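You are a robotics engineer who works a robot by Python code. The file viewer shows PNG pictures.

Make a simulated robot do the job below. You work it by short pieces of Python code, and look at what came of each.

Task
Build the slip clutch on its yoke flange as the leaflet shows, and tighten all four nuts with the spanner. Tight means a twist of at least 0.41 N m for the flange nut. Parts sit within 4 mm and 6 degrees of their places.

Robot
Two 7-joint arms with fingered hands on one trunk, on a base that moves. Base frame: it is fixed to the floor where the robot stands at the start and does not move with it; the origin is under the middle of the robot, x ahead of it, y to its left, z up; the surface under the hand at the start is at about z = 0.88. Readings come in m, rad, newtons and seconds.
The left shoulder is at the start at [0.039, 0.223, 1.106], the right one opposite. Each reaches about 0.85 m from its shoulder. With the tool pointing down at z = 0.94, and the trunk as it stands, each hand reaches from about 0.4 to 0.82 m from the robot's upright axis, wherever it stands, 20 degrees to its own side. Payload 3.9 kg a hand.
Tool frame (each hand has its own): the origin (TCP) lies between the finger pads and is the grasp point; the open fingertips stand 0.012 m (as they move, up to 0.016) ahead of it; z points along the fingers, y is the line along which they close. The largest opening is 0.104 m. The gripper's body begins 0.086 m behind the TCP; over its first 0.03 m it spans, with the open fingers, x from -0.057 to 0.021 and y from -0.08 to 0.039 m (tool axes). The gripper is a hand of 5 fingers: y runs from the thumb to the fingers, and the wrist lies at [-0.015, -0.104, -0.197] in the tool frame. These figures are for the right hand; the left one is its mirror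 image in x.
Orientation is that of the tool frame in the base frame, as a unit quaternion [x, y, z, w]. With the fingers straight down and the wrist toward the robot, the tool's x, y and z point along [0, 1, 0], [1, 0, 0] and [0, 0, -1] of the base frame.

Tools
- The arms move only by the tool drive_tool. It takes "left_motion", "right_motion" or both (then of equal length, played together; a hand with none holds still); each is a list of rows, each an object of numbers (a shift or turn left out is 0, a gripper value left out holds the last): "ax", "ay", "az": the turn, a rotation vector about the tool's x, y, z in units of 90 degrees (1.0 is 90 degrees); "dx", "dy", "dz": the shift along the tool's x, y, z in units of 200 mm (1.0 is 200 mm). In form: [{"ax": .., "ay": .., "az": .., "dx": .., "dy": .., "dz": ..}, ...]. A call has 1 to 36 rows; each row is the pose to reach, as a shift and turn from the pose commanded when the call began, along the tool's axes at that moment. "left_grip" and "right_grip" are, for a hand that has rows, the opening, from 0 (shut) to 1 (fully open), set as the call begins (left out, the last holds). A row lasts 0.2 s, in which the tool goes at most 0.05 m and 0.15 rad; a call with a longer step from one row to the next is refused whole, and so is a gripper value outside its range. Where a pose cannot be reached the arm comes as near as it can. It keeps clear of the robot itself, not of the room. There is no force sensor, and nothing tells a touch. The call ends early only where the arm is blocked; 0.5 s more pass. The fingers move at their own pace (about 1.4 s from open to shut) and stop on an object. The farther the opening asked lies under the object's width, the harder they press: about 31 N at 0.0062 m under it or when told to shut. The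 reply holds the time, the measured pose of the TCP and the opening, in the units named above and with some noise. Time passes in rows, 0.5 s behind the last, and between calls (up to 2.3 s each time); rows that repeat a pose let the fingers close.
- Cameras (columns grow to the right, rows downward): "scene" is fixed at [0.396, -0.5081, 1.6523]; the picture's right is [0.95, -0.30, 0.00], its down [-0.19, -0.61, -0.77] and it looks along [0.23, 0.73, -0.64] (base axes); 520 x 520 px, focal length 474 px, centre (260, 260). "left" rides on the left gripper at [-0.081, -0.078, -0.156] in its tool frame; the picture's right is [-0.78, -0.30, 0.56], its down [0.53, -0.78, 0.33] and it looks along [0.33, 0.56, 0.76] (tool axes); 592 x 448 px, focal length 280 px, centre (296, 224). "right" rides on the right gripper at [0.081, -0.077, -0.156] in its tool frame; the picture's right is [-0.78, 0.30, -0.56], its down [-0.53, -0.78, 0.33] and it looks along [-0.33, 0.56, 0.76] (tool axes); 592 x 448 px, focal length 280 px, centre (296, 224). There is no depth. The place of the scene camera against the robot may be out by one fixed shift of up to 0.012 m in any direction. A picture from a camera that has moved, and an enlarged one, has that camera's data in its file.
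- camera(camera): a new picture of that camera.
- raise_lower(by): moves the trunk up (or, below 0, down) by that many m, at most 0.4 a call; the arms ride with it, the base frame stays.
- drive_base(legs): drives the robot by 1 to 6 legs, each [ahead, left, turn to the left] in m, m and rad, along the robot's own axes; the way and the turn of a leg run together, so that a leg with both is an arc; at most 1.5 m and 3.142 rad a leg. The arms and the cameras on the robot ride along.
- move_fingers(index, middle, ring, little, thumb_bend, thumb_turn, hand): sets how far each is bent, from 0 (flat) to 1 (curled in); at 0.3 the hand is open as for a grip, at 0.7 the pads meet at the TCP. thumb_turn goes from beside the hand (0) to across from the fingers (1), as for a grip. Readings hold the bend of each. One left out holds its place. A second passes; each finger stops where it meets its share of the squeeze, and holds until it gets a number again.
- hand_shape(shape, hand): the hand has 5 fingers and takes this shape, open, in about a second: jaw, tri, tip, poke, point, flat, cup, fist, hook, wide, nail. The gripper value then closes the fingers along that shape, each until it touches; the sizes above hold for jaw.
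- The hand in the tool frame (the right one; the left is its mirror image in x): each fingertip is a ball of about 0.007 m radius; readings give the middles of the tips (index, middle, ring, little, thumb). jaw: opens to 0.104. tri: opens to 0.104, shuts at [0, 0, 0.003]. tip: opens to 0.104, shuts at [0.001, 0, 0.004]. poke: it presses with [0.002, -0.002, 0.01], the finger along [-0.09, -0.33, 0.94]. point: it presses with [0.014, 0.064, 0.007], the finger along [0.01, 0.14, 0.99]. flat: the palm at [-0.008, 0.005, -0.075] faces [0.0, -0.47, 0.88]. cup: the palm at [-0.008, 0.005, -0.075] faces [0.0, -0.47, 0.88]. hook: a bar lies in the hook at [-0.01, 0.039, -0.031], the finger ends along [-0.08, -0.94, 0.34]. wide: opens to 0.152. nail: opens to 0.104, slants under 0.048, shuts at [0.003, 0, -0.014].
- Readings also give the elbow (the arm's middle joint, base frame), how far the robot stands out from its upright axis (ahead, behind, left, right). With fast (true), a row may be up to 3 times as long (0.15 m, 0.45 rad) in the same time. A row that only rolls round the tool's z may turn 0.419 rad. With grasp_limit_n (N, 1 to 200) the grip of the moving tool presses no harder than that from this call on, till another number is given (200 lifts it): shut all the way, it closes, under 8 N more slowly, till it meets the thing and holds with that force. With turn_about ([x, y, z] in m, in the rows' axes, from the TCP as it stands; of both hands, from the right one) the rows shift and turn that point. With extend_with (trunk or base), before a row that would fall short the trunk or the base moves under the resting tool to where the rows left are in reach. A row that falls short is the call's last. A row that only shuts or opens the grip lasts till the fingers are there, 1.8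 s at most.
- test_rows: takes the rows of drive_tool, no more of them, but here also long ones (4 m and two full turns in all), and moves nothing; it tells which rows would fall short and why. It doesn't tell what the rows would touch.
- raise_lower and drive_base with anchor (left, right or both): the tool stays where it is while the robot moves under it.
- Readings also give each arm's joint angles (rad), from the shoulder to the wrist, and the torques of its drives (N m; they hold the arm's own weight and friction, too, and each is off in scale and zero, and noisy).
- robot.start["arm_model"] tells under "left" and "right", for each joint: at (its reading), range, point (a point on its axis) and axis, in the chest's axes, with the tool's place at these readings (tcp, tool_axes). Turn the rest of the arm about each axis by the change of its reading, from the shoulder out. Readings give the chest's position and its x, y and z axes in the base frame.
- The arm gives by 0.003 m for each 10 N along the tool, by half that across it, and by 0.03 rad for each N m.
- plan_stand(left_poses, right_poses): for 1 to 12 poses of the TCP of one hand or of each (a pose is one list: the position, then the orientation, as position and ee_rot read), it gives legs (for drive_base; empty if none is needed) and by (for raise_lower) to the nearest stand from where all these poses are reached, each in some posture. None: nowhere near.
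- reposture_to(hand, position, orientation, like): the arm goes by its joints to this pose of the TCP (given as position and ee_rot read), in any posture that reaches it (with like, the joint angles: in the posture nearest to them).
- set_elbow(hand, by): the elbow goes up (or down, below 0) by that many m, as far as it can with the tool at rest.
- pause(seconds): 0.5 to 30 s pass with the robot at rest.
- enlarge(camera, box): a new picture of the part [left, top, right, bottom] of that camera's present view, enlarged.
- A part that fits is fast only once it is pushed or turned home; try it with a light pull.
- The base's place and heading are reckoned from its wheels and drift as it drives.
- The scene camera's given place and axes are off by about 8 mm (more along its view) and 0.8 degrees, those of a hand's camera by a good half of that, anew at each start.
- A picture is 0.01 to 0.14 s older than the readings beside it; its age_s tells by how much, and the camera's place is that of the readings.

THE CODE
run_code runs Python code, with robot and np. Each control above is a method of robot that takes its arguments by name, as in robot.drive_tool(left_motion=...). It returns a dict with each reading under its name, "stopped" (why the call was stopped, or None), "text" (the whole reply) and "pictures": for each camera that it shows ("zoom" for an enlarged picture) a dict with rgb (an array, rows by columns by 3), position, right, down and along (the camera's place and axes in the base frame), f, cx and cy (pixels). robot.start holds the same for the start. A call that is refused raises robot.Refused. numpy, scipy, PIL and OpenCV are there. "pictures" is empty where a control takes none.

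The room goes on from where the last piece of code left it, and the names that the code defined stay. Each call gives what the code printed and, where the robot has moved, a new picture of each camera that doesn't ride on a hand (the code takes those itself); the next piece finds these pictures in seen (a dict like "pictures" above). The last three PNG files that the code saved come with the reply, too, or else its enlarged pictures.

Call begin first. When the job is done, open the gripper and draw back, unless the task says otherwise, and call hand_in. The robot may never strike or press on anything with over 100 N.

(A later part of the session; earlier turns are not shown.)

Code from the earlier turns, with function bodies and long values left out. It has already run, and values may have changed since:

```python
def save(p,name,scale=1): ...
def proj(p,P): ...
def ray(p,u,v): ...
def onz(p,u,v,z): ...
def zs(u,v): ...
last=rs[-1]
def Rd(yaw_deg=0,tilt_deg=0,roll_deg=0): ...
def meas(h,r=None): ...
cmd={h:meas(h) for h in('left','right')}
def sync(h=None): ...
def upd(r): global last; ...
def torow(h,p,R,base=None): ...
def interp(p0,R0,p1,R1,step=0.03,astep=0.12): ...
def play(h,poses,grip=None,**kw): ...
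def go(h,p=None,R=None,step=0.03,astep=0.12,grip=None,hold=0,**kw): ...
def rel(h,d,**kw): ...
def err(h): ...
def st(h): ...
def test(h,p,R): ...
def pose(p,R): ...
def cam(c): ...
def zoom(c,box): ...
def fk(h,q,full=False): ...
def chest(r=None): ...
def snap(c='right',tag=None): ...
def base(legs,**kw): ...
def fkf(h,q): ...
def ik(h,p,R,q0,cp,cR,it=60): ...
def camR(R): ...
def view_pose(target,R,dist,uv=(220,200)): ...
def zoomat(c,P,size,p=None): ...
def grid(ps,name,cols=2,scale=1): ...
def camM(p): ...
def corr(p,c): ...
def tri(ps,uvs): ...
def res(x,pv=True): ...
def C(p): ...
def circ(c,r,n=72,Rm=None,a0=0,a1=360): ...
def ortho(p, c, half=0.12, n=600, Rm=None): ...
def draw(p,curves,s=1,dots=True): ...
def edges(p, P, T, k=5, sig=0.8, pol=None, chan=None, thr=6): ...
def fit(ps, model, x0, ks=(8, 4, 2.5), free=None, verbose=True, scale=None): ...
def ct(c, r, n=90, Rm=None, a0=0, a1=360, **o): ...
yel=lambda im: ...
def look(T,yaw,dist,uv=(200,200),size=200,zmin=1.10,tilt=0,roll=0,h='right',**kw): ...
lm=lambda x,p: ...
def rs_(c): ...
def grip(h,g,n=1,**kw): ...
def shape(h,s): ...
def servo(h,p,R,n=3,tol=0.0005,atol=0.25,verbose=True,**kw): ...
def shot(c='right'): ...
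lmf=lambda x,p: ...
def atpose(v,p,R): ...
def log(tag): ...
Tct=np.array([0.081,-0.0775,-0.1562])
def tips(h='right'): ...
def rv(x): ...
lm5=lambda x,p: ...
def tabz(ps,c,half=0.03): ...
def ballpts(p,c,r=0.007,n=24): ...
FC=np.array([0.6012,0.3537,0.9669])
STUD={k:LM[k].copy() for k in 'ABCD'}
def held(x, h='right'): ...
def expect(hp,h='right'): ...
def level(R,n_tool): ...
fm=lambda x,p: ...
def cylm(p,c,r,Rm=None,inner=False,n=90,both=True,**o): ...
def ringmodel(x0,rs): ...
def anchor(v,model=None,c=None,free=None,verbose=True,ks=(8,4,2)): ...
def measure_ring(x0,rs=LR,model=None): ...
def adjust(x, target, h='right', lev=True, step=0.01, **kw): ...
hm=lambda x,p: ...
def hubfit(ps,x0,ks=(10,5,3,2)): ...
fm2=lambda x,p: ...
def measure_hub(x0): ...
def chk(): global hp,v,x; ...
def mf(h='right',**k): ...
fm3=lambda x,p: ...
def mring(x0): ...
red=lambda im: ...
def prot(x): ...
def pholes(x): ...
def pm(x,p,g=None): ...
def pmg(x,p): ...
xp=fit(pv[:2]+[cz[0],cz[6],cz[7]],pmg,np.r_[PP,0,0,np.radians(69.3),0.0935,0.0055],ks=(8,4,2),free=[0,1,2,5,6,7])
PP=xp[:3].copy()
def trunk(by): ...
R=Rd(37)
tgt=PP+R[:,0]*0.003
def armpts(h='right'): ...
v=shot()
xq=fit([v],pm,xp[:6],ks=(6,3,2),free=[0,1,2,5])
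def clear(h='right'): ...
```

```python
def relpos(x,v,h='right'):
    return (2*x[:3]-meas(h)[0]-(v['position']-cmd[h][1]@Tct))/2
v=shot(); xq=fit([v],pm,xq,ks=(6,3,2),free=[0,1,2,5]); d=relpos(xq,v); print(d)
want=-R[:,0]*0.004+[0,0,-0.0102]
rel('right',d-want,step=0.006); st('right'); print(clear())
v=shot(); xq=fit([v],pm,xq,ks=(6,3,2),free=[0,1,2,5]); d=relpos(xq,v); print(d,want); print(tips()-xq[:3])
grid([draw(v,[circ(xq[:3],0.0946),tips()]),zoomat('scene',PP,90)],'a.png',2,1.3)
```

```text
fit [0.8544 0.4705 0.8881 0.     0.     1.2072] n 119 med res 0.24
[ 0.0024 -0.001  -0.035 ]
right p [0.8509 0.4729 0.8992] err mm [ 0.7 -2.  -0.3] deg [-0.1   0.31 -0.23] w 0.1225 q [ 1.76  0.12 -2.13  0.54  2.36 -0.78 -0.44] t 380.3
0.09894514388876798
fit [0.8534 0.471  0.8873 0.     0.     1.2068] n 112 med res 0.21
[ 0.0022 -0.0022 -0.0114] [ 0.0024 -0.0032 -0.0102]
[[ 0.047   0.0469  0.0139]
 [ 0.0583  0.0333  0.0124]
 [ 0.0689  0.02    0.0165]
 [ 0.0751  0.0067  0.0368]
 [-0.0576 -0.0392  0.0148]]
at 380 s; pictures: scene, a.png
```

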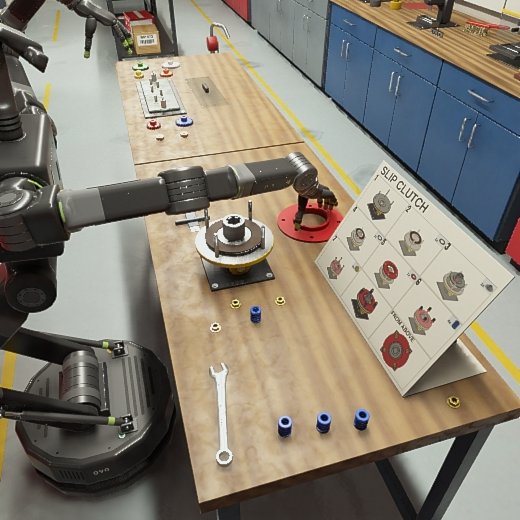

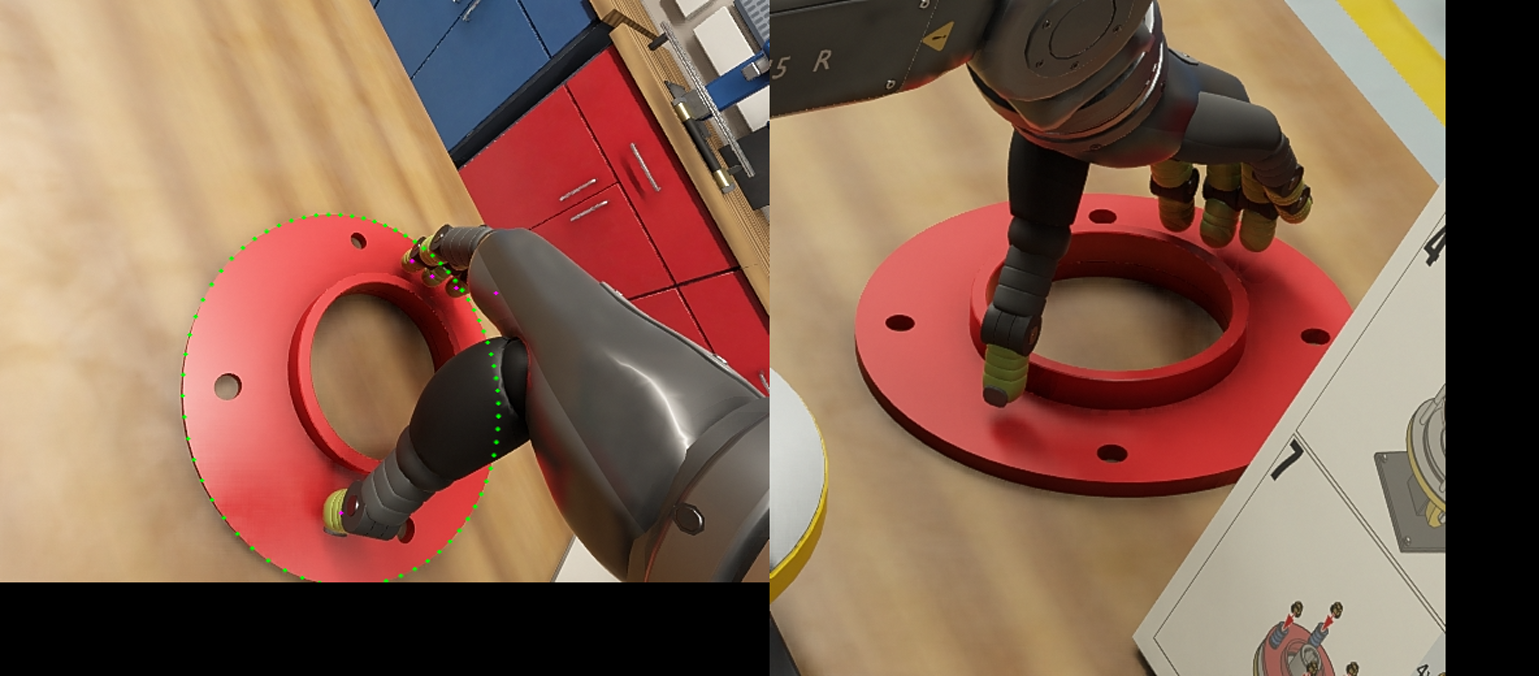

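```python
rel('right',[0,-0.0005,-0.001]); grip('right',0,grasp_limit_n=200); grip('right',0,n=4); st('right'); print(tips()-xq[:3])
def pchk(x0=None):
    global xq,v,hq
    st('right'); v=shot(); p,Rr=meas('right')
    if x0 is None:
        Rw=Rr@hq[1]; n=Rw[:,2]; x0=np.r_[p+Rr@hq[0],-n[1],n[0],np.arctan2(Rw[1,0],Rw[0,0])]
    xq=fit([v],pm,x0,ks=(8,5,3,2),verbose=False); hq=(Rr.T@(xq[:3]-p),Rr.T@prot(xq)); print(xq[:3],np.degrees(xq[3:]),hq[0],hq[1][:,2])
pchk(xq)
rel('right',[0,0,0.006],step=0.003); pchk(); rel('right',[0,0,0.010],step=0.004); pchk(); upd(robot.pause(seconds=3)); pchk(); print(tips()-xq[:3])
grid([draw(v,[circ(xq[:3],0.0946,Rm=prot(xq)),tips()]),zoomat('scene',PP,90)],'a.png',2,1.3)
```

```text
right p [0.8511 0.4747 0.9005] err mm [0.9 0.3 2. ] deg [-0.26  0.26  0.13] w 0.0982 q [ 1.75  0.12 -2.13  0.53  2.37 -0.79 -0.44] t 383.6
[[ 0.0396  0.0442  0.0097]
 [ 0.0495  0.0296  0.0094]
 [ 0.0549  0.0115  0.0126]
 [ 0.0623  0.      0.0274]
 [-0.0464 -0.0304  0.011 ]]
right p [0.8511 0.4747 0.9005] err mm [0.9 0.3 2. ] deg [-0.26  0.26  0.13] w 0.0982 q [ 1.75  0.12 -2.13  0.53  2.37 -0.79 -0.44] t 383.6
[0.8535 0.4697 0.8879] [ 0.0172 -0.1156 69.1403] [-0.0054 -0.001   0.0126] [ 0.0001 -0.0081 -1.    ]
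right p [0.8511 0.4749 0.901 ] err mm [ 0.9  0.5 -3.5] deg [-0.15  0.46  0.13] w 0.098 q [ 1.76  0.13 -2.13  0.54  2.36 -0.79 -0.44] t 384.3
[0.8534 0.4712 0.8886] [ 0.0555 -0.1486 69.0707] [-0.0044 -0.0003  0.0124] [ 0.0035 -0.0107 -0.9999]
right p [0.8515 0.4749 0.9135] err mm [ 1.3  0.5 -1. ] deg [-0.    0.26 -0.23] w 0.04 q [ 1.78  0.13 -2.13  0.55  2.35 -0.8  -0.42] t 385.3
[0.8523 0.4702 0.8885] [ 0.0622 -0.2086 68.3615] [-0.0043 -0.0021  0.025 ] [ 0.004  -0.0071 -1.    ]
right p [0.8511 0.475  0.9135] err mm [ 0.9  0.6 -1. ] deg [-0.    0.26 -0.23] w 0.0002 q [ 1.78  0.13 -2.13  0.55  2.35 -0.8  -0.42] t 388.8
[0.8523 0.4701 0.8883] [ 0.0703 -0.165  68.3736] [-0.0047 -0.0019  0.0252] [ 0.0034 -0.0066 -1.    ]
[[-0.0004  0.0153  0.021 ]
 [ 0.0067 -0.001   0.0213]
 [ 0.0182 -0.0143  0.0249]
 [ 0.0282 -0.0253  0.037 ]
 [ 0.0013  0.006   0.0249]]
at 389 s; pictures: scene, a.png
```

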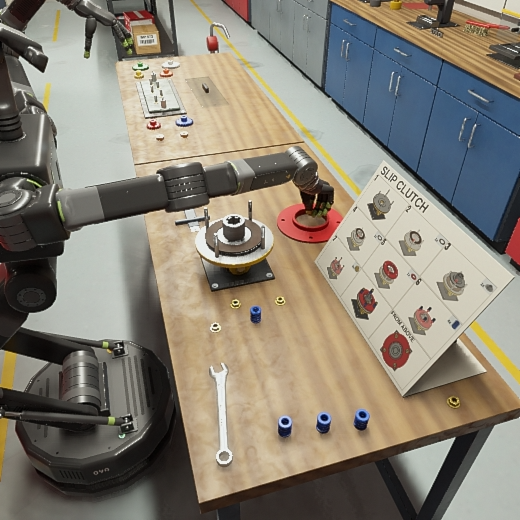

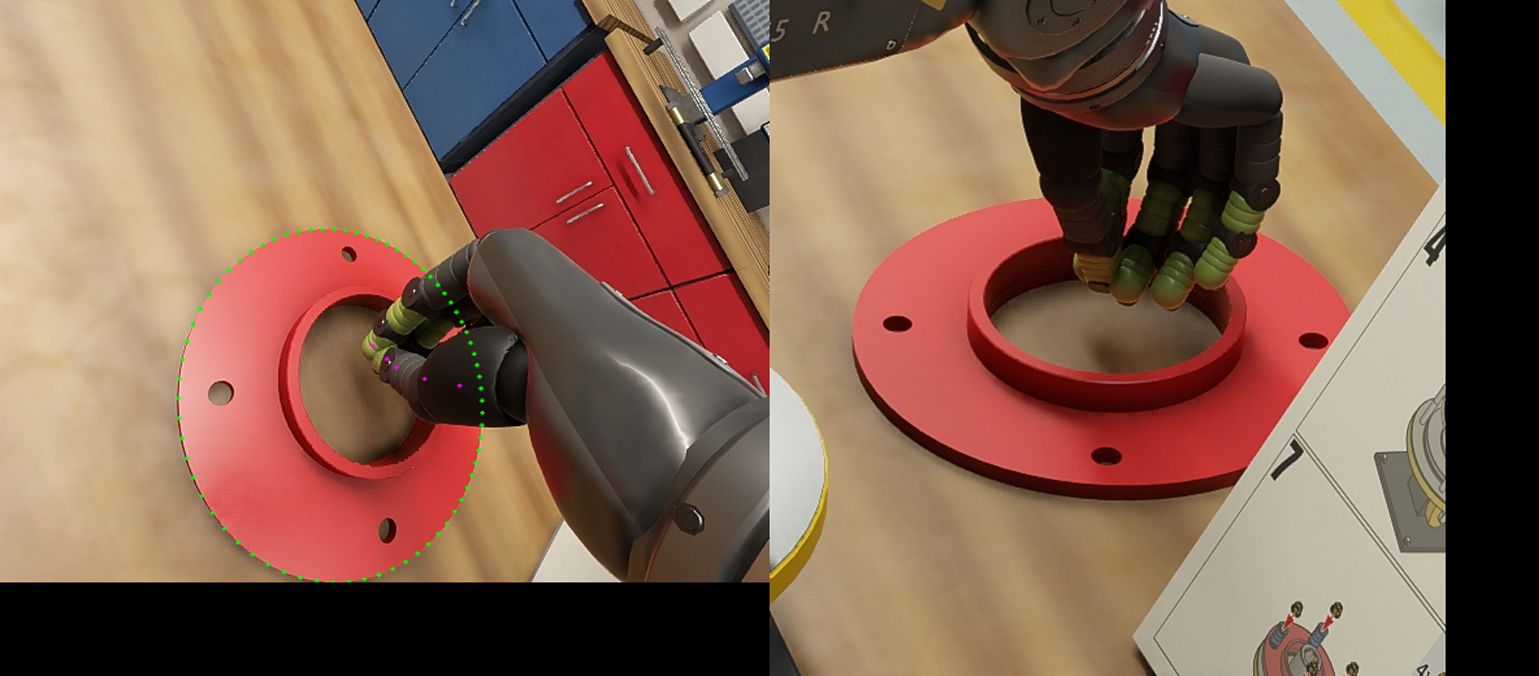

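```python
rel('right',[0,0,0.012],step=0.012); grip('right',0.76,n=2); st('right')
v=shot(); xq=fit([v],pm,xq,ks=(6,3,2),free=[0,1,2,5]); d=relpos(xq,v)
want=-R[:,0]*0.004+[0,0,-0.0125]
rel('right',d-want,step=0.006); st('right')
def rad():
    pchk(); t=tips()-xq[:3]; print('  r',(np.hypot(t[:,0],t[:,1])*1000).round(1),'z',(t[:,2]*1000).round(1),last['right_bend'],last['right_joint torques'])
pchk(xq); rad()
grip('right',0.69,n=2); rad()
grip('right',0.64,n=2); rad()
grip('right',0.55,n=3); rad()
p,Rr=meas('right'); Rm=np.array([-Rr[:,2],-Rr[:,1],Rr[:,0]]).T
grid([zoomat('right',tips()[0],110),zoomat('right',tips()[4],110),zoomat('scene',PP,70)],'a.png',2,1.2)
```

```text
right p [0.8528 0.4754 0.9264] err mm [ 2.6  1.  -0.1] deg [-0.    0.26 -0.23] w 0.1142 q [ 1.8   0.13 -2.12  0.55  2.35 -0.83 -0.42] t 390.8
fit [ 0.8529  0.4695  0.8897  0.0012 -0.0029  1.194 ] n 126 med res 0.11
right p [0.8479 0.4726 0.8994] err mm [-0.3  0.4 -1.9] deg [-0.    0.26 -0.23] w 0.1142 q [ 1.75  0.16 -2.05  0.6   2.24 -0.79 -0.38] t 392.2
right p [0.8479 0.4726 0.8994] err mm [-0.3  0.4 -1.9] deg [-0.    0.26 -0.23] w 0.1142 q [ 1.75  0.16 -2.05  0.6   2.24 -0.79 -0.38] t 392.2
[0.8526 0.4702 0.8884] [ 0.0118 -0.1133 68.3309] [-0.0048  0.0024  0.011 ] [ 0.0037 -0.0053 -1.    ]
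right p [0.8479 0.4726 0.8994] err mm [-0.3  0.4 -1.9] deg [-0.    0.26 -0.23] w 0.1142 q [ 1.75  0.16 -2.05  0.6   2.24 -0.79 -0.38] t 392.2
[0.8526 0.4702 0.8883] [ 0.0649 -0.1174 68.3991] [-0.0048  0.0024  0.011 ] [ 0.003  -0.0059 -1.    ]
  r [62.9 62.3 66.2 70.9 67. ] z [11.3 10.4 14.5 34.  11.7] [0.28, 0.27, 0.26, 0.23, 0.2, 0.97] [21.01, 1.75, 4.07, -3.67, 0.43, 0.7, 0.18]
right p [0.8491 0.4733 0.9002] err mm [ 0.9  1.1 -1.1] deg [ 0.05  0.1  -0.23] w 0.0962 q [ 1.76  0.16 -2.05  0.6   2.24 -0.79 -0.38] t 393.3
[0.8511 0.4705 0.8887] [ 0.0103 -0.2186 68.337 ] [-0.0035 -0.0001  0.0115] [ 0.0039 -0.0041 -1.    ]
  r [59.6 60.5 65.1 69.3 58.8] z [ 9.   7.3 11.4 30.5 10.9] [0.29, 0.29, 0.3, 0.3, 0.35, 0.97] [19.74, 1.93, 3.17, -3.86, 0.25, -0.11, 0.1]
right p [0.8489 0.4732 0.902 ] err mm [0.7 1.  0.7] deg [ 0.05  0.1  -0.23] w 0.0966 q [ 1.76  0.16 -2.04  0.6   2.24 -0.79 -0.38] t 394.7
[0.8523 0.4686 0.8879] [-0.0365 -0.2121 68.3485] [-0.0058 -0.      0.0141] [ 0.0045 -0.0035 -1.    ]
  r [58.6 56.9 60.2 66.6 58.7] z [11.4 10.  14.5 31.9 12.2] [0.31, 0.32, 0.33, 0.33, 0.34, 0.97] [18.76, 2.26, 2.5, -3.7, 0.13, -0.46, 0.09]
right p [0.8479 0.4732 0.9024] err mm [-0.3  1.   1.1] deg [-0.05  0.15 -0.13] w 0.0975 q [ 1.76  0.16 -2.04  0.6   2.24 -0.79 -0.38] t 395.9
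[0.8517 0.4693 0.8886] [-0.1036 -0.2633 68.4109] [-0.0054  0.0007  0.0137] [ 0.0051 -0.0053 -1.    ]
  r [56.4 54.9 55.4 64.  55.8] z [ 9.8  9.7 13.4 30.2 10.6] [0.31, 0.32, 0.36, 0.37, 0.3, 0.97] [18.02, 2.26, 2.49, -3.05, 0.14, -0.08, 0.11]
at 396 s; pictures: scene, a.png
```

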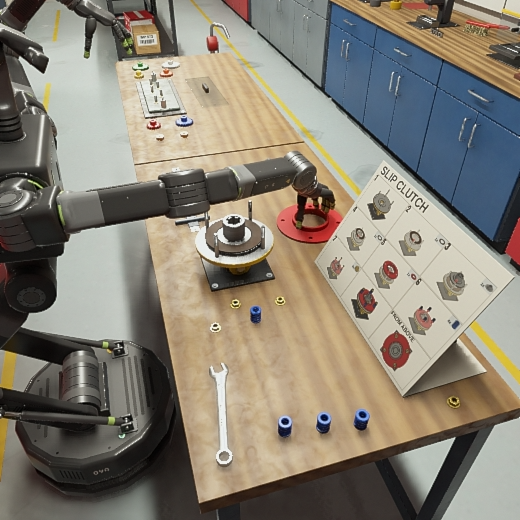

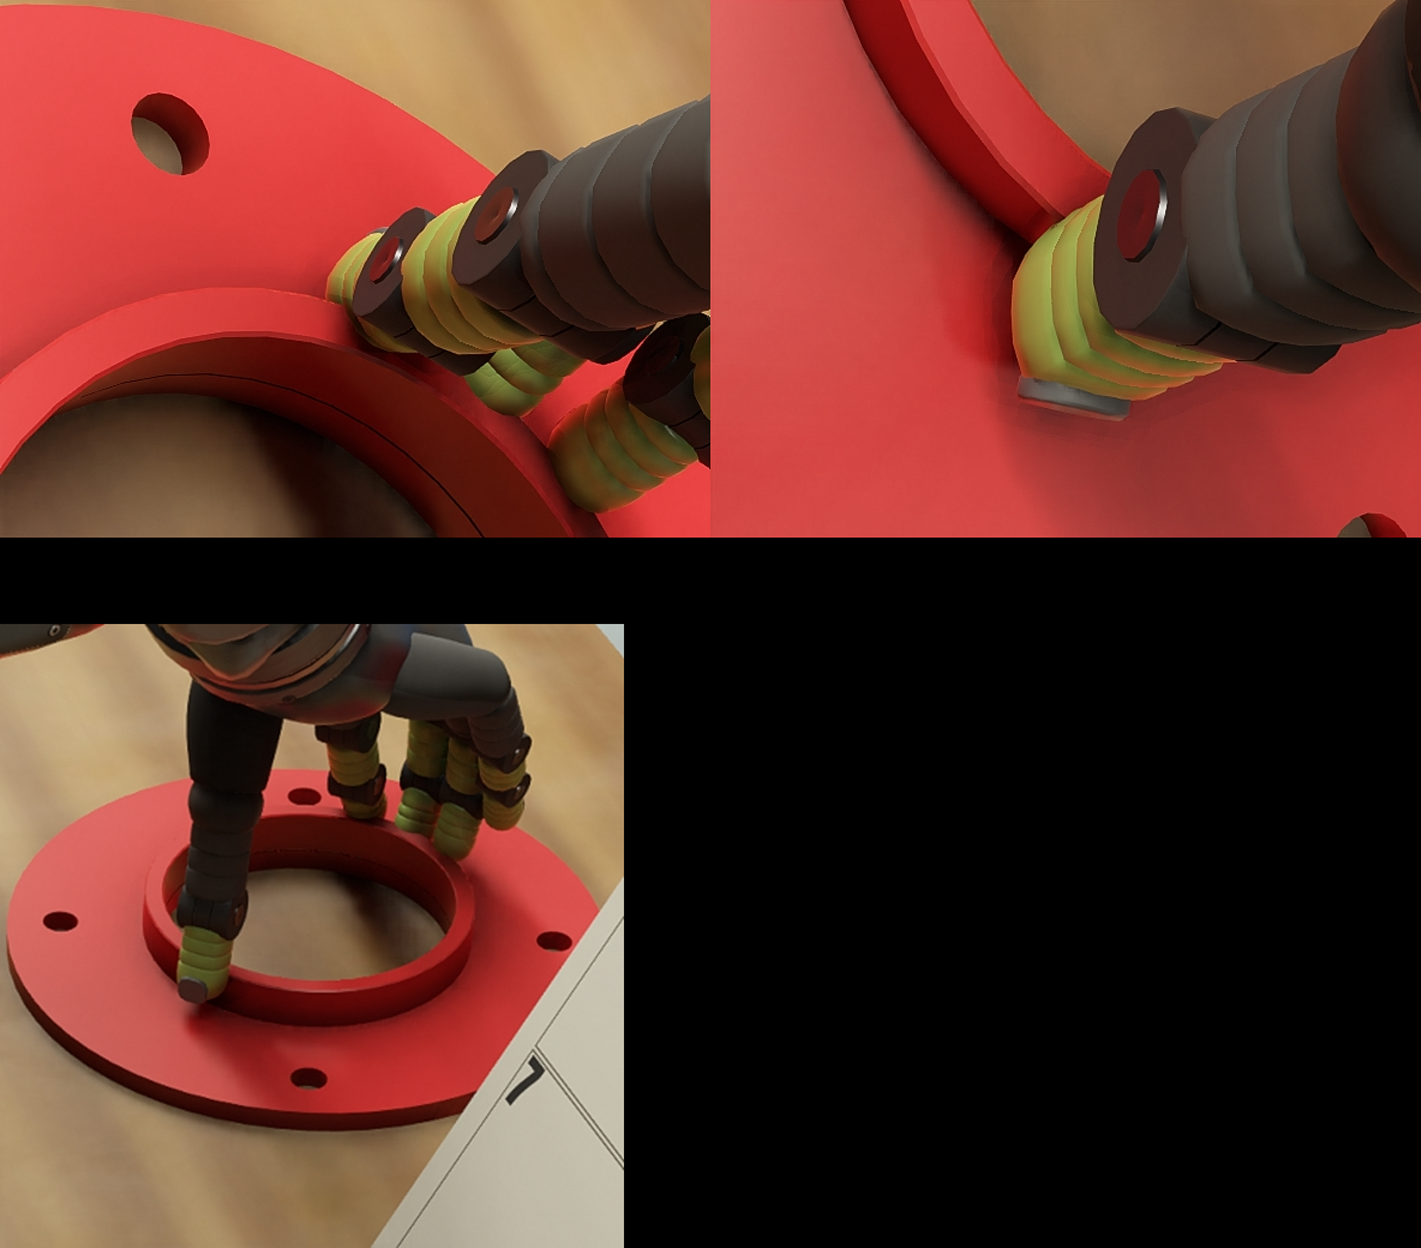

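```python
for i in range(6):
    rel('right',[0,0,0.002]); rad()
    if hq[0][2]>0.0175: break
```

```text
right p [0.8481 0.4733 0.9025] err mm [-0.1  1.1 -0.8] deg [-0.1   0.31  0.02] w 0.0972 q [ 1.76  0.16 -2.04  0.59  2.24 -0.8  -0.39] t 396.3
[0.8517 0.4692 0.8887] [-0.0976 -0.2758 68.4545] [-0.0055  0.0005  0.0138] [ 0.0061 -0.0082 -0.9999]
  r [56.7 55.1 55.7 64.3 55.5] z [ 9.8  9.6 13.3 30.1 10.8] [0.31, 0.32, 0.37, 0.37, 0.3, 0.97] [19.05, 1.91, 3.18, -4.02, 0.12, 0.06, 0.14]
right p [0.848  0.4731 0.9027] err mm [-0.2  0.9 -2.6] deg [-0.05  0.41  0.02] w 0.0975 q [ 1.76  0.16 -2.04  0.6   2.24 -0.79 -0.38] t 396.8
[0.8517 0.4692 0.8885] [-0.1176 -0.3287 68.4131] [-0.0054  0.0006  0.0141] [ 0.0087 -0.0096 -0.9999]
  r [56.5 55.  55.6 64.2 55.6] z [10.   9.9 13.5 30.3 11.2] [0.31, 0.32, 0.37, 0.37, 0.3, 0.97] [21.03, 3.12, 3.05, -4.08, 0.06, 0.06, 0.21]
right p [0.849  0.4731 0.9035] err mm [ 0.8  0.9 -3.8] deg [0.15 0.31 0.02] w 0.0975 q [ 1.76  0.16 -2.04  0.6   2.24 -0.8  -0.38] t 397.3
[0.8515 0.4682 0.888 ] [ 0.0614 -0.3005 68.386 ] [-0.0055 -0.0009  0.0155] [ 0.0077 -0.0075 -0.9999]
  r [57.  56.5 56.6 65.3 54.8] z [11.1 11.4 13.5 31.7 12.6] [0.32, 0.32, 0.37, 0.37, 0.3, 0.97] [22.8, 2.71, 4.33, -5.3, 0.25, 0.57, 0.16]
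right p [0.8474 0.4708 0.9106] err mm [-0.8 -1.4  1.3] deg [-0.   -0.   -0.23] w 0.0782 q [ 1.77  0.17 -2.04  0.61  2.23 -0.8  -0.37] t 398.7
[0.8507 0.4692 0.8893] [ 0.1039 -0.2985 68.1667] [-0.0033  0.0017  0.0213] [ 0.0017 -0.0053 -1.    ]
  r [40.4 43.6 54.4 61.8 39.8] z [16.6 17.6 21.  36.2 17.8] [0.43, 0.41, 0.37, 0.38, 0.4, 0.99] [17.88, 0.19, 3.25, -2.46, 0.54, 0.29, 0.19]
at 399 s; pictures: scene
```

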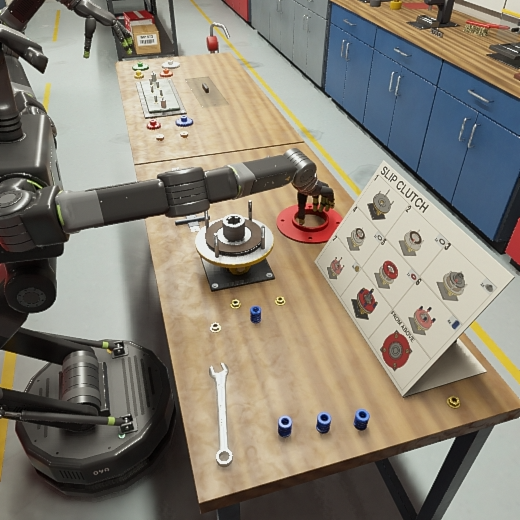

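```python
grip('right',0.82,n=2); rel('right',[0,0,0.008],step=0.012); st('right')
v=shot(); xq=fit([v],pm,xq,ks=(6,3,2),free=[0,1,2,5]); d=relpos(xq,v)
R=Rd(37,-1.5)
want=-R[:,0]*0.004+Rd(37)[:,1]*0.006+[0,0,-0.0075]
go('right',cmd['right'][0]+d-want,R,step=0.006); pchk(xq); rad()
grip('right',0.72,n=2); rad()
grip('right',0.0,n=5); rad(); print(np.array(last['right_fingertips']))
def side(xt=0.012,half=0.08,n=640,c=(0,0,-0.02)):
    v=shot(); z=zoomat('right',meas('right')[0],300,v); p,Rr=meas('right'); Rm=np.array([-Rr[:,2],-Rr[:,1],Rr[:,0]]).T
    return ortho(z,p+Rr@np.array([xt,c[1],c[2]]),half,n,Rm)
grid([side(),zoomat('scene',PP,70)],'a.png',2,1.2)
```

```text
right p [0.8476 0.4727 0.9164] err mm [-0.6  0.5 -0.9] deg [-0.31  0.15  0.02] w 0.125 q [ 1.78  0.16 -2.03  0.59  2.23 -0.82 -0.38] t 401.4
fit [ 0.8487  0.4681  0.8876  0.0018 -0.0052  1.1914] n 111 med res 0.23
right p [0.8417 0.4674 0.8948] err mm [-0.3  0.  -1.2] deg [-0.13  0.17  0.02] w 0.125 q [ 1.77  0.23 -2.05  0.73  2.19 -0.71 -0.33] t 402.6
[0.8494 0.4671 0.8887] [-0.0204 -0.0942 68.1954] [-0.0049  0.0059  0.0063] [ 0.0012  0.0213 -0.9998]
right p [0.8417 0.4674 0.8948] err mm [-0.3  0.  -1.2] deg [-0.13  0.17  0.02] w 0.125 q [ 1.77  0.23 -2.05  0.73  2.19 -0.71 -0.33] t 402.6
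[0.8494 0.4672 0.8887] [-0.0386 -0.0333 68.1862] [-0.0048  0.0059  0.0063] [ 0.0009  0.0223 -0.9998]
  r [63.8 65.2 68.3 70.7 76. ] z [10.5 10.4 14.3 32.5  8.3] [0.25, 0.24, 0.23, 0.18, 0.0, 1.0] [20.33, 0.32, 5.18, -3.94, 0.5, 0.66, 0.15]
right p [0.8424 0.4684 0.897 ] err mm [0.4 1.  1. ] deg [ 0.02 -0.03  0.13] w 0.1103 q [ 1.77  0.23 -2.04  0.73  2.19 -0.71 -0.33] t 404.2
[0.8491 0.4665 0.8881] [-0.1032 -0.1303 68.1726] [-0.0056  0.004   0.009 ] [ 0.0027  0.0261 -0.9997]
  r [59.2 57.6 62.  66.7 67.4] z [10.   8.6 11.2 31.1  6.9] [0.29, 0.28, 0.28, 0.27, 0.37, 0.97] [19.5, 2.2, 3.86, -3.62, 0.28, 0.23, 0.14]
right p [0.841  0.4679 0.8979] err mm [-1.   0.5  1.9] deg [-0.49  0.48  0.02] w 0.1043 q [ 1.77  0.22 -2.04  0.72  2.2  -0.74 -0.33] t 405.7
[0.8482 0.466  0.8884] [-0.0402 -0.1673 68.3113] [-0.0058  0.0045  0.0096] [ 0.0005  0.0124 -0.9999]
  r [59.1 58.8 59.2 65.6 52.8] z [12.2  8.3 11.  31.   4.5] [0.3, 0.28, 0.3, 0.27, 0.35, 0.98] [16.62, 0.44, 3.47, -3.09, 0.48, 0.59, 0.11]
[[ 0.0061  0.0625 -0.0018]
 [-0.0111  0.0632  0.0021]
 [-0.0272  0.0598 -0.0006]
 [-0.0431  0.0589 -0.0206]
 [ 0.0001 -0.0479  0.0043]]
at 406 s; pictures: scene, a.png
```

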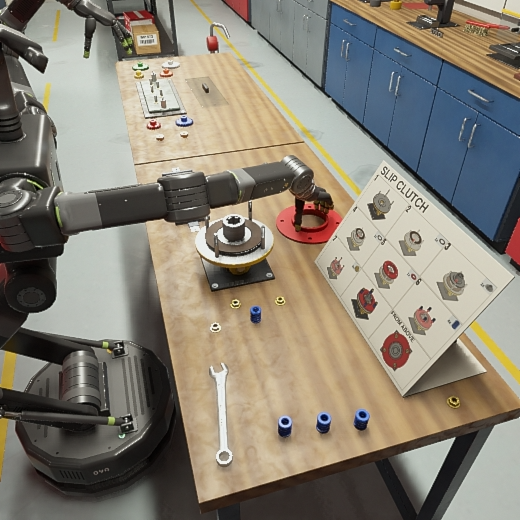

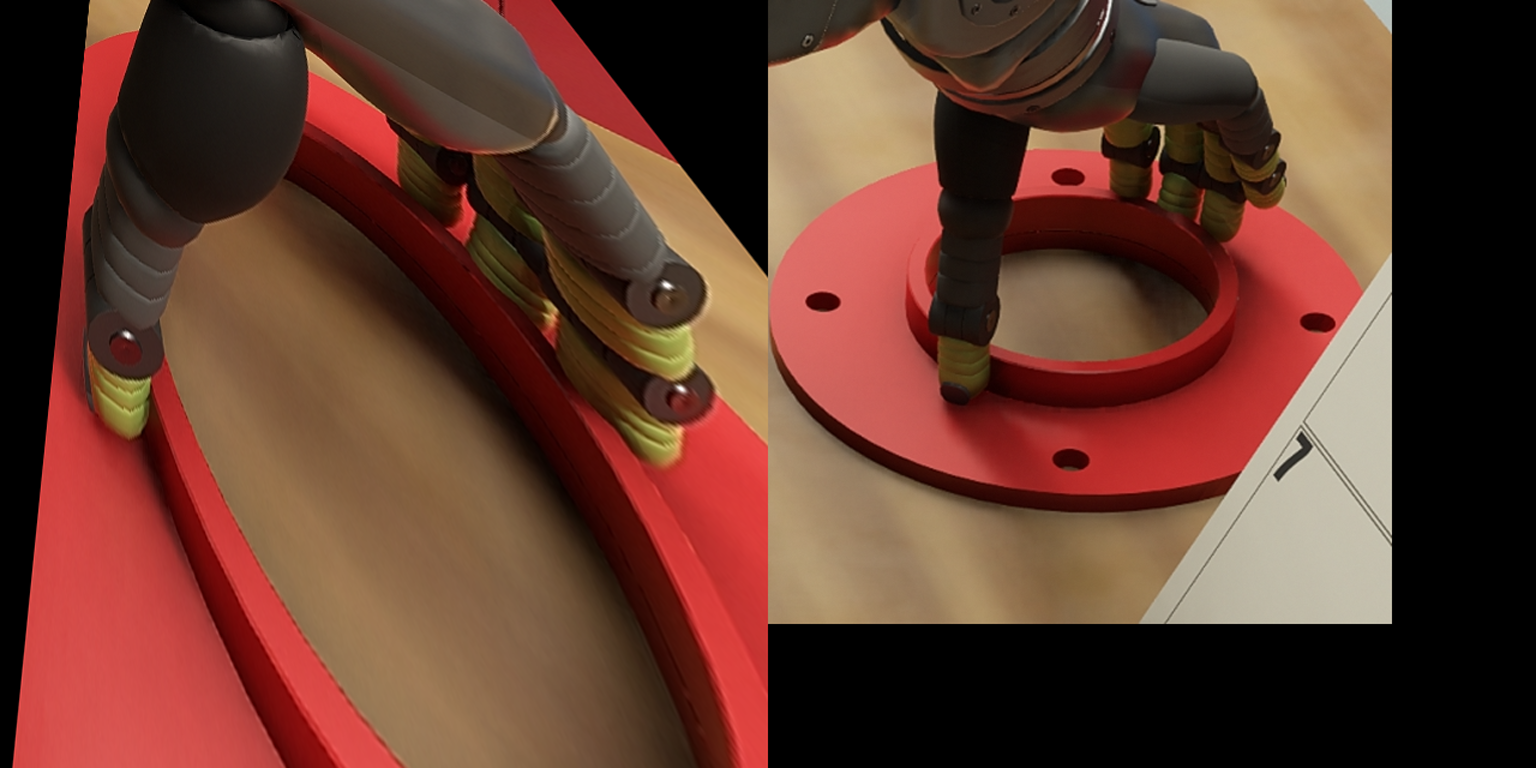

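```python
grip('right',0.80,n=2); rel('right',[0,0,0.004],step=0.012); pchk(); d=relpos(xq,v)
R=Rd(37,1.8)
want=-R[:,0]*0.0045+Rd(37)[:,1]*0.004+[0,0,-0.0075]
go('right',cmd['right'][0]+d-want,R,step=0.006); pchk(xq); rad()
grip('right',0.0,n=5); rad(); print(np.array(last['right_fingertips']))
z0=hq[0][2]; a=side()
for i in range(7):
    rel('right',[0,0,0.002]); rad()
    if hq[0][2]>z0+0.004: break
grid([a,side(),zoomat('scene',PP,70)],'a.png',2,1)
```

```text
right p [0.8408 0.4684 0.8986] err mm [-1.2  1.  -1.4] deg [-0.18  0.07  0.12] w 0.1219 q [ 1.78  0.23 -2.05  0.74  2.19 -0.72 -0.32] t 408.1
[0.8493 0.4663 0.8888] [ 0.002  -0.126  68.3105] [-0.0068  0.0053  0.01  ] [-0.0005  0.0215 -0.9998]
right p [0.8431 0.4676 0.8961] err mm [-1.4  0.6 -1. ] deg [-0.1   0.31  0.12] w 0.1219 q [ 1.74  0.16 -2.02  0.58  2.21 -0.83 -0.38] t 408.7
[0.8496 0.4665 0.8888] [ 0.049  -0.1345 68.2877] [-0.0048  0.0048  0.0071] [ 0.0026 -0.0391 -0.9992]
right p [0.8431 0.4676 0.8961] err mm [-1.4  0.6 -1. ] deg [-0.1   0.31  0.12] w 0.1219 q [ 1.74  0.16 -2.02  0.58  2.21 -0.83 -0.38] t 408.7
[0.8496 0.4665 0.8888] [ 0.0452 -0.1629 68.2899] [-0.0048  0.0048  0.0071] [ 0.003  -0.0394 -0.9992]
  r [63.6 63.9 68.3 72.2 72.8] z [ 6.2  5.8  8.5 30.  13.5] [0.25, 0.25, 0.24, 0.2, 0.0, 0.99] [20.62, 0.99, 4.44, -3.76, 0.6, 0.52, 0.13]
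right p [0.8446 0.4693 0.9011] err mm [0.1 2.3 4. ] deg [ 0.21 -0.11  0.02] w 0.0976 q [ 1.75  0.16 -2.02  0.58  2.21 -0.82 -0.38] t 410.8
[0.8491 0.4666 0.8882] [-0.0112 -0.1927 68.2522] [-0.0049  0.0023  0.0128] [ 0.004  -0.0303 -0.9995]
  r [59.5 55.1 55.5 64.3 55. ] z [ 9.1  7.5 10.8 28.4 11.7] [0.28, 0.31, 0.35, 0.35, 0.3, 0.98] [16.84, 2.2, 2.41, -2.76, 0.05, -0.25, 0.08]
[[ 0.0069  0.0604  0.0021]
 [-0.0104  0.0569  0.0038]
 [-0.0277  0.0526  0.0006]
 [-0.0428  0.0535 -0.0171]
 [-0.0001 -0.0528  0.0026]]
right p [0.8446 0.4693 0.9011] err mm [0.1 2.3 2. ] deg [ 0.21 -0.11  0.02] w 0.0977 q [ 1.75  0.16 -2.02  0.58  2.21 -0.82 -0.38] t 411.2
[0.8491 0.4665 0.8883] [-0.0234 -0.2027 68.2625] [-0.005   0.0023  0.0127] [ 0.0043 -0.0303 -0.9995]
  r [59.6 55.1 55.5 64.4 55. ] z [ 9.   7.4 10.7 28.3 11.7] [0.28, 0.31, 0.35, 0.35, 0.3, 0.98] [18.55, 1.35, 2.81, -3.06, 0.07, -0.3, 0.18]
right p [0.8446 0.4693 0.9013] err mm [0.1 2.3 0.2] deg [ 0.31 -0.16  0.12] w 0.0977 q [ 1.75  0.16 -2.02  0.59  2.21 -0.82 -0.38] t 411.6
[0.8492 0.4665 0.8882] [ 0.0044 -0.2273 68.2672] [-0.0051  0.0023  0.013 ] [ 0.0051 -0.0291 -0.9996]
  r [59.6 55.1 55.4 64.2 55.1] z [ 9.4  7.8 11.  28.7 11.8] [0.28, 0.31, 0.35, 0.35, 0.3, 0.98] [19.44, 2.34, 2.9, -3.21, 0.07, -0.23, 0.17]
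right p [0.8445 0.4693 0.9015] err mm [ 0.   2.3 -1.6] deg [ 0.31 -0.16  0.12] w 0.0977 q [ 1.75  0.17 -2.02  0.6   2.21 -0.82 -0.38] t 412.2
[0.8487 0.4661 0.888 ] [ 0.0268 -0.2337 68.2666] [-0.0051  0.0018  0.0135] [ 0.0048 -0.0295 -0.9996]
  r [60.1 55.6 55.9 64.7 54.5] z [ 9.9  8.2 11.5 29.1 12.3] [0.28, 0.31, 0.35, 0.35, 0.3, 0.98] [21.7, 2.94, 3.44, -3.71, 0.15, -0.08, 0.18]
right p [0.8447 0.4674 0.9012] err mm [ 0.2  0.4 -3.9] deg [0.21 0.15 0.12] w 0.0971 q [ 1.76  0.17 -2.02  0.6   2.2  -0.83 -0.37] t 412.7
[0.8473 0.4659 0.8884] [ 0.0583 -0.0475 68.0079] [-0.0028  0.0016  0.0127] [ 0.0042 -0.0326 -0.9995]
  r [58.  56.1 57.1 66.3 54.1] z [ 7.9  7.2 10.4 28.  11.9] [0.29, 0.31, 0.35, 0.35, 0.36, 0.98] [24.78, 2.69, 4.55, -4.64, 0.32, 0.51, 0.17]
right p [0.8442 0.4669 0.9021] err mm [-0.3 -0.1 -5. ] deg [0.16 0.05 0.12] w 0.0962 q [ 1.76  0.17 -2.02  0.61  2.2  -0.83 -0.36] t 413.3
[0.846  0.4644 0.8883] [ 0.1155 -0.1925 68.0751] [-0.0031  0.0003  0.0138] [ 0.0032 -0.0343 -0.9994]
  r [58.4 57.2 58.3 67.1 55.2] z [ 9.4  8.1 11.2 29.2 12.7] [0.3, 0.32, 0.36, 0.35, 0.36, 0.98] [26.46, 2.37, 5.28, -5.04, 0.46, 0.93, 0.24]
right p [0.8461 0.4698 0.9118] err mm [1.6 2.8 2.7] deg [ 0.31 -0.41  0.13] w 0.0381 q [ 1.77  0.16 -2.01  0.59  2.21 -0.84 -0.38] t 414.0
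[0.8433 0.4613 0.8895] [ 0.0908 -0.1173 67.5197] [-0.0051 -0.0069  0.0225] [ 0.     -0.025  -0.9997]
  r [26.4 52.5 58.7 66.6 11.7] z [18.5 17.1 19.9 35.9 28.5] [0.63, 0.41, 0.39, 0.41, 0.86, 1.0] [17.06, 3.19, 1.85, -3.66, -0.14, -1.04, 0.08]
at 417 s; pictures: scene, a.png
```

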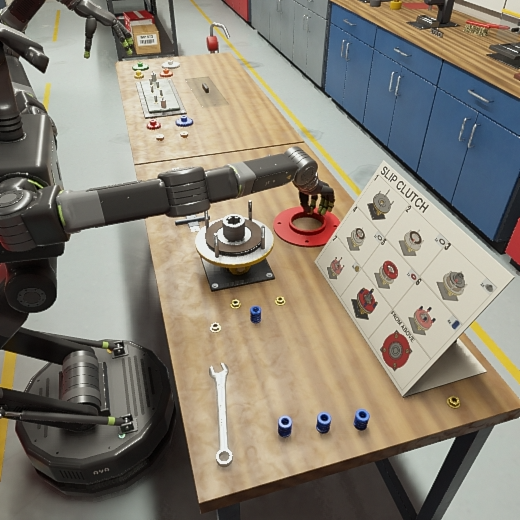

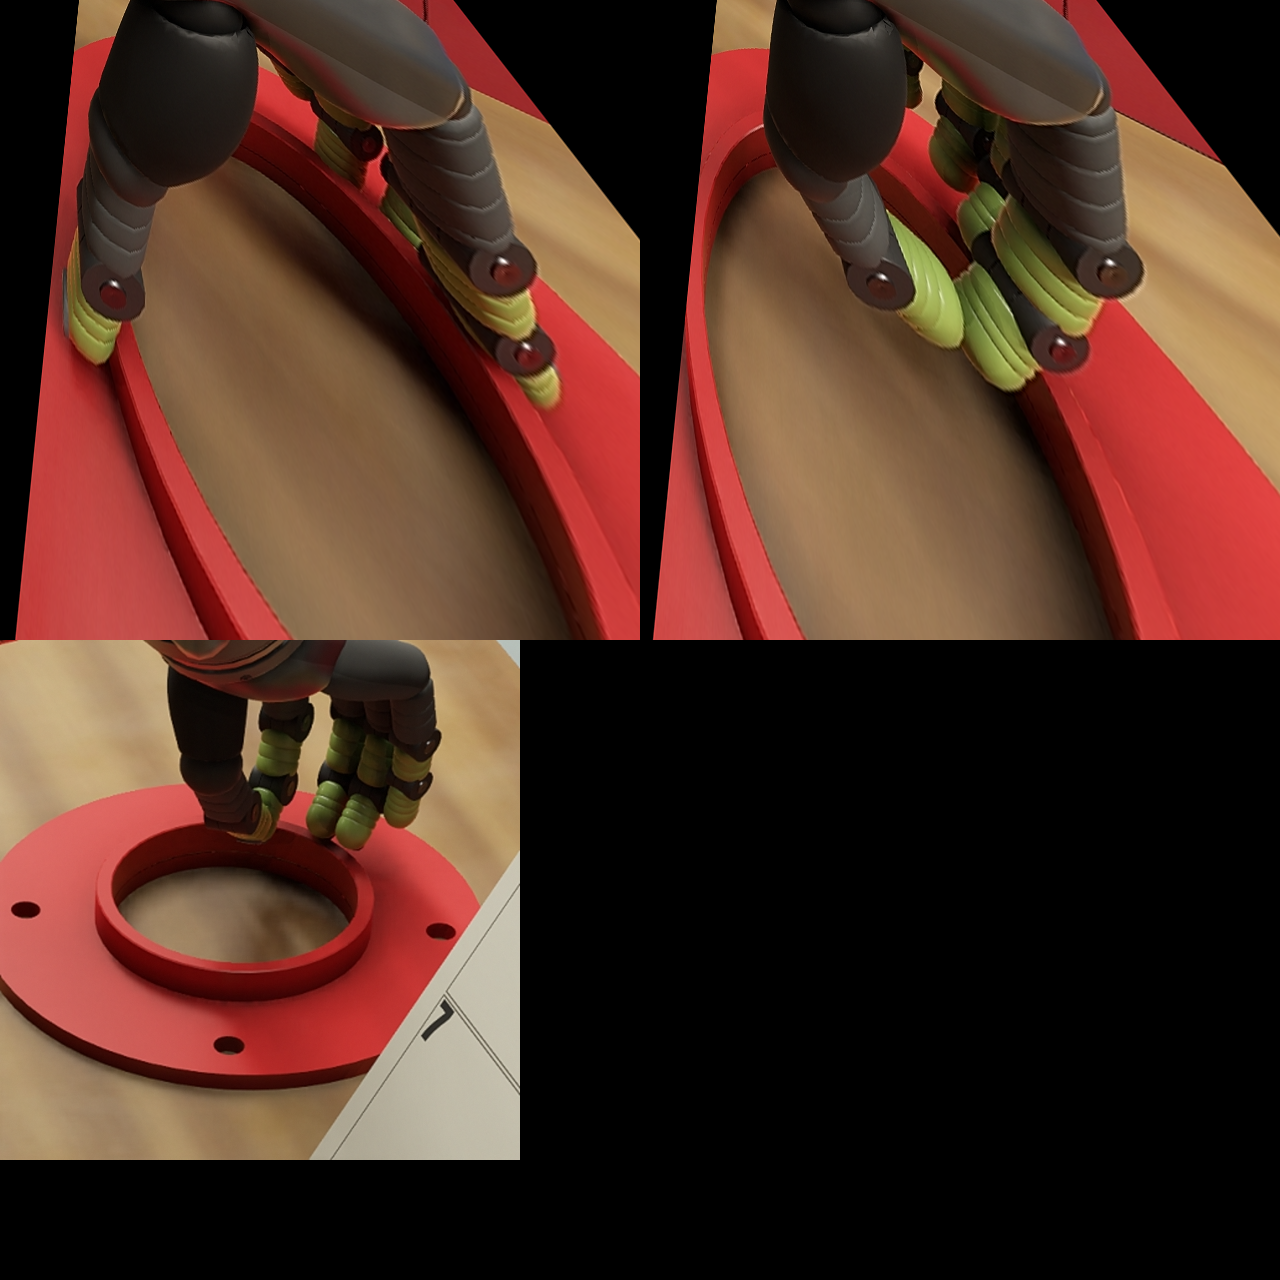

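```python
rel('right',[0,0,0.008],step=0.012,grip=0.8); grip('right',0.80,n=2); pchk(xq); d=relpos(xq,v)
R=Rd(37,0)
want=-R[:,0]*0.0045+Rd(37)[:,1]*0.006+[0,0,-0.008]
go('right',cmd['right'][0]+d-want,R,step=0.006); pchk(xq); rad()
grip('right',0.72,n=2,grasp_limit_n=6); grip('right',0,n=4); rad(); print(np.array(last['right_fingertips']))
a=side()
grid([a,zoomat('scene',xq[:3],70)],'a.png',2,1)
```

```text
right p [0.8423 0.4669 0.9158] err mm [-2.2 -0.1 -1.3] deg [-0.15  0.2   0.02] w 0.1228 q [ 1.78  0.17 -2.02  0.6   2.2  -0.85 -0.36] t 420.1
[0.8368 0.4559 0.8877] [ 0.0388  0.0035 67.2073] [-0.0055 -0.01    0.0285] [-0.0005 -0.0361 -0.9993]
right p [0.8297 0.4559 0.894 ] err mm [-1.5  0.1 -3. ] deg [-0.31  0.15  0.02] w 0.1228 q [ 1.79  0.28 -2.05  0.81  2.14 -0.72 -0.28] t 421.6
[0.8369 0.4561 0.8886] [ 0.0825 -0.1129 67.224 ] [-0.0041  0.0058  0.0054] [-0.0026 -0.0078 -1.    ]
right p [0.8297 0.4559 0.894 ] err mm [-1.5  0.1 -3. ] deg [-0.31  0.15  0.02] w 0.1228 q [ 1.79  0.28 -2.05  0.81  2.14 -0.72 -0.28] t 421.6
[0.8369 0.4561 0.8886] [ 0.0705 -0.0781 67.2286] [-0.0042  0.0059  0.0054] [-0.0028 -0.0072 -1.    ]
  r [61.9 62.7 65.5 71.  74.1] z [ 7.4  5.8 10.4 30.6  9.6] [0.26, 0.25, 0.24, 0.19, 0.0, 0.98] [19.87, 0.77, 5.53, -3.69, 0.49, 0.6, 0.15]
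right p [0.8309 0.4582 0.8973] err mm [-0.3  2.4  0.3] deg [ 0.15 -0.2   0.02] w 0.1002 q [ 1.79  0.28 -2.04  0.81  2.14 -0.72 -0.28] t 424.3
[0.8369 0.4566 0.8887] [ 0.0164 -0.2006 67.2906] [-0.0049  0.0038  0.0086] [ 0.0019  0.0015 -1.    ]
  r [60.5 58.  56.7 61.9 57.8] z [ 6.6  5.8  8.5 24.6  4.9] [0.28, 0.29, 0.33, 0.36, 0.33, 0.98] [16.39, 2.09, 2.36, -2.86, 0.06, -0.66, 0.15]
[[ 0.0068  0.0632  0.0023]
 [-0.0117  0.0614  0.0031]
 [-0.0273  0.0559  0.0003]
 [-0.0433  0.0525 -0.0158]
 [ 0.0003 -0.0537  0.0034]]
at 424 s; pictures: scene, a.png
```

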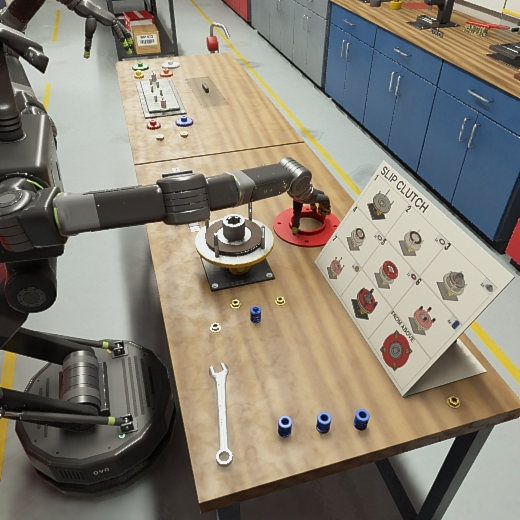

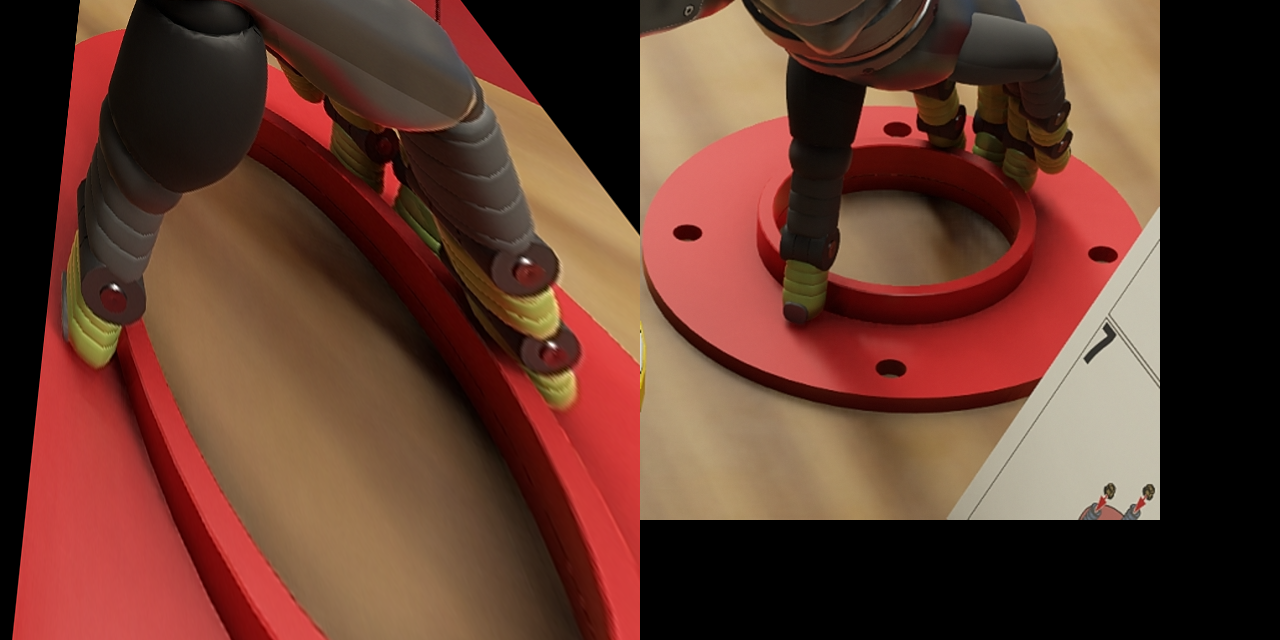

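```python
grip('right',0,n=5,grasp_limit_n=200); rad(); print(np.array(last['right_fingertips']))
z0=hq[0][2]; a=side()
for i in range(8):
    rel('right',[0,0,0.002]); rad()
    if hq[0][2]>z0+0.005: break
grid([a,side(),zoomat('scene',xq[:3],70)],'a.png',2,1)
```

```text
right p [0.8303 0.4572 0.8984] err mm [-0.9  1.4  1.4] deg [ 0.05 -0.15  0.13] w 0.1006 q [ 1.79  0.28 -2.04  0.81  2.14 -0.72 -0.28] t 425.4
[0.8368 0.4566 0.8893] [-0.0078 -0.2212 67.2233] [-0.0044  0.0048  0.0091] [ 0.0015 -0.0003 -1.    ]
  r [56.9 55.7 56.6 61.5 56.1] z [ 7.2  6.3  8.6 25.1  4.7] [0.28, 0.29, 0.33, 0.36, 0.32, 0.98] [15.77, 2.18, 2.52, -2.59, 0.1, -0.38, 0.17]
[[ 0.0068  0.0606  0.002 ]
 [-0.0128  0.0599  0.003 ]
 [-0.0278  0.0564  0.0007]
 [-0.0433  0.0525 -0.0158]
 [ 0.0001 -0.0511  0.0042]]
right p [0.8304 0.4573 0.8985] err mm [-0.8  1.5 -0.5] deg [ 0.   -0.    0.13] w 0.1006 q [ 1.79  0.27 -2.07  0.8   2.18 -0.72 -0.3 ] t 426.1
[0.8367 0.4567 0.8892] [-0.0584 -0.2971 67.224 ] [-0.0043  0.0046  0.0093] [ 0.0039 -0.0035 -1.    ]
  r [57.1 55.9 56.9 61.7 55.9] z [ 7.3  6.3  8.6 25.1  5.1] [0.28, 0.29, 0.33, 0.36, 0.32, 0.98] [17.39, 1.34, 3.0, -3.64, 0.2, -0.02, 0.13]
right p [0.8305 0.4572 0.8987] err mm [-0.7  1.4 -2.3] deg [-0.1   0.05  0.18] w 0.1006 q [ 1.8   0.27 -2.07  0.8   2.18 -0.72 -0.3 ] t 426.8
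[0.8363 0.4566 0.8889] [ 0.0205 -0.2117 67.3159] [-0.004   0.0043  0.0098] [ 0.0011 -0.005  -1.    ]
  r [57.4 56.3 57.3 62.2 55.5] z [ 7.7  6.7  9.  25.5  5.7] [0.28, 0.29, 0.33, 0.36, 0.32, 0.98] [19.2, 2.24, 4.15, -4.22, 0.11, 0.25, 0.17]
right p [0.8316 0.4572 0.8984] err mm [ 0.4  1.4 -4.6] deg [-0.05  0.15  0.18] w 0.1006 q [ 1.8   0.27 -2.07  0.8   2.18 -0.72 -0.3 ] t 427.3
[0.8389 0.4571 0.8878] [ 0.0553 -0.1684 67.3886] [-0.0045  0.0058  0.0106] [ 0.0019 -0.0056 -1.    ]
  r [56.  54.8 55.3 60.8 57.1] z [ 8.5  7.5  9.6 26.2  6.6] [0.28, 0.29, 0.33, 0.36, 0.32, 0.98] [22.65, 3.1, 5.1, -4.59, 0.01, 0.34, 0.18]
right p [0.8302 0.4559 0.8992] err mm [-1.   0.1 -5.8] deg [-0.21  0.36  0.13] w 0.1001 q [ 1.8   0.27 -2.07  0.81  2.18 -0.73 -0.3 ] t 428.0
[0.8362 0.4547 0.8888] [-0.     -0.0934 66.9825] [-0.0046  0.0041  0.0104] [ 0.0019 -0.0085 -1.    ]
  r [57.6 56.4 56.2 62.1 56.5] z [ 8.   6.9  8.9 25.8  6.7] [0.28, 0.3, 0.33, 0.36, 0.32, 0.98] [26.08, 1.69, 6.71, -5.84, 0.37, 1.08, 0.17]
right p [0.8317 0.4559 0.9024] err mm [ 0.5  0.1 -4.6] deg [-0.31  0.41  0.02] w 0.0988 q [ 1.8   0.27 -2.07  0.8   2.17 -0.73 -0.29] t 428.7
[0.8345 0.4543 0.8894] [-0.064  -0.1648 66.9341] [-0.003   0.0014  0.0129] [ 0.0026 -0.0106 -0.9999]
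  r [57.7 58.8 59.4 65.3 53.6] z [ 9.3  8.9 11.4 28.3  9.3] [0.29, 0.3, 0.34, 0.36, 0.32, 0.98] [26.42, 1.4, 7.31, -5.37, 0.51, 1.26, 0.21]
right p [0.8317 0.4577 0.9088] err mm [ 0.5  1.9 -0.2] deg [-0.41 -0.05  0.02] w 0.0096 q [ 1.81  0.27 -2.06  0.8   2.17 -0.74 -0.29] t 430.2
[0.836  0.4536 0.8886] [ 0.0637 -0.1631 66.9042] [-0.0057  0.0011  0.0202] [-0.0054 -0.0065 -1.    ]
  r [16.8  6.6 44.2 38.  11.4] z [15.9 19.6 19.9 32.3 25.1] [0.66, 0.72, 0.45, 0.68, 0.77, 1.0] [18.84, 1.36, 4.37, -3.25, 0.44, 0.42, 0.15]
at 431 s; pictures: scene, a.png
```

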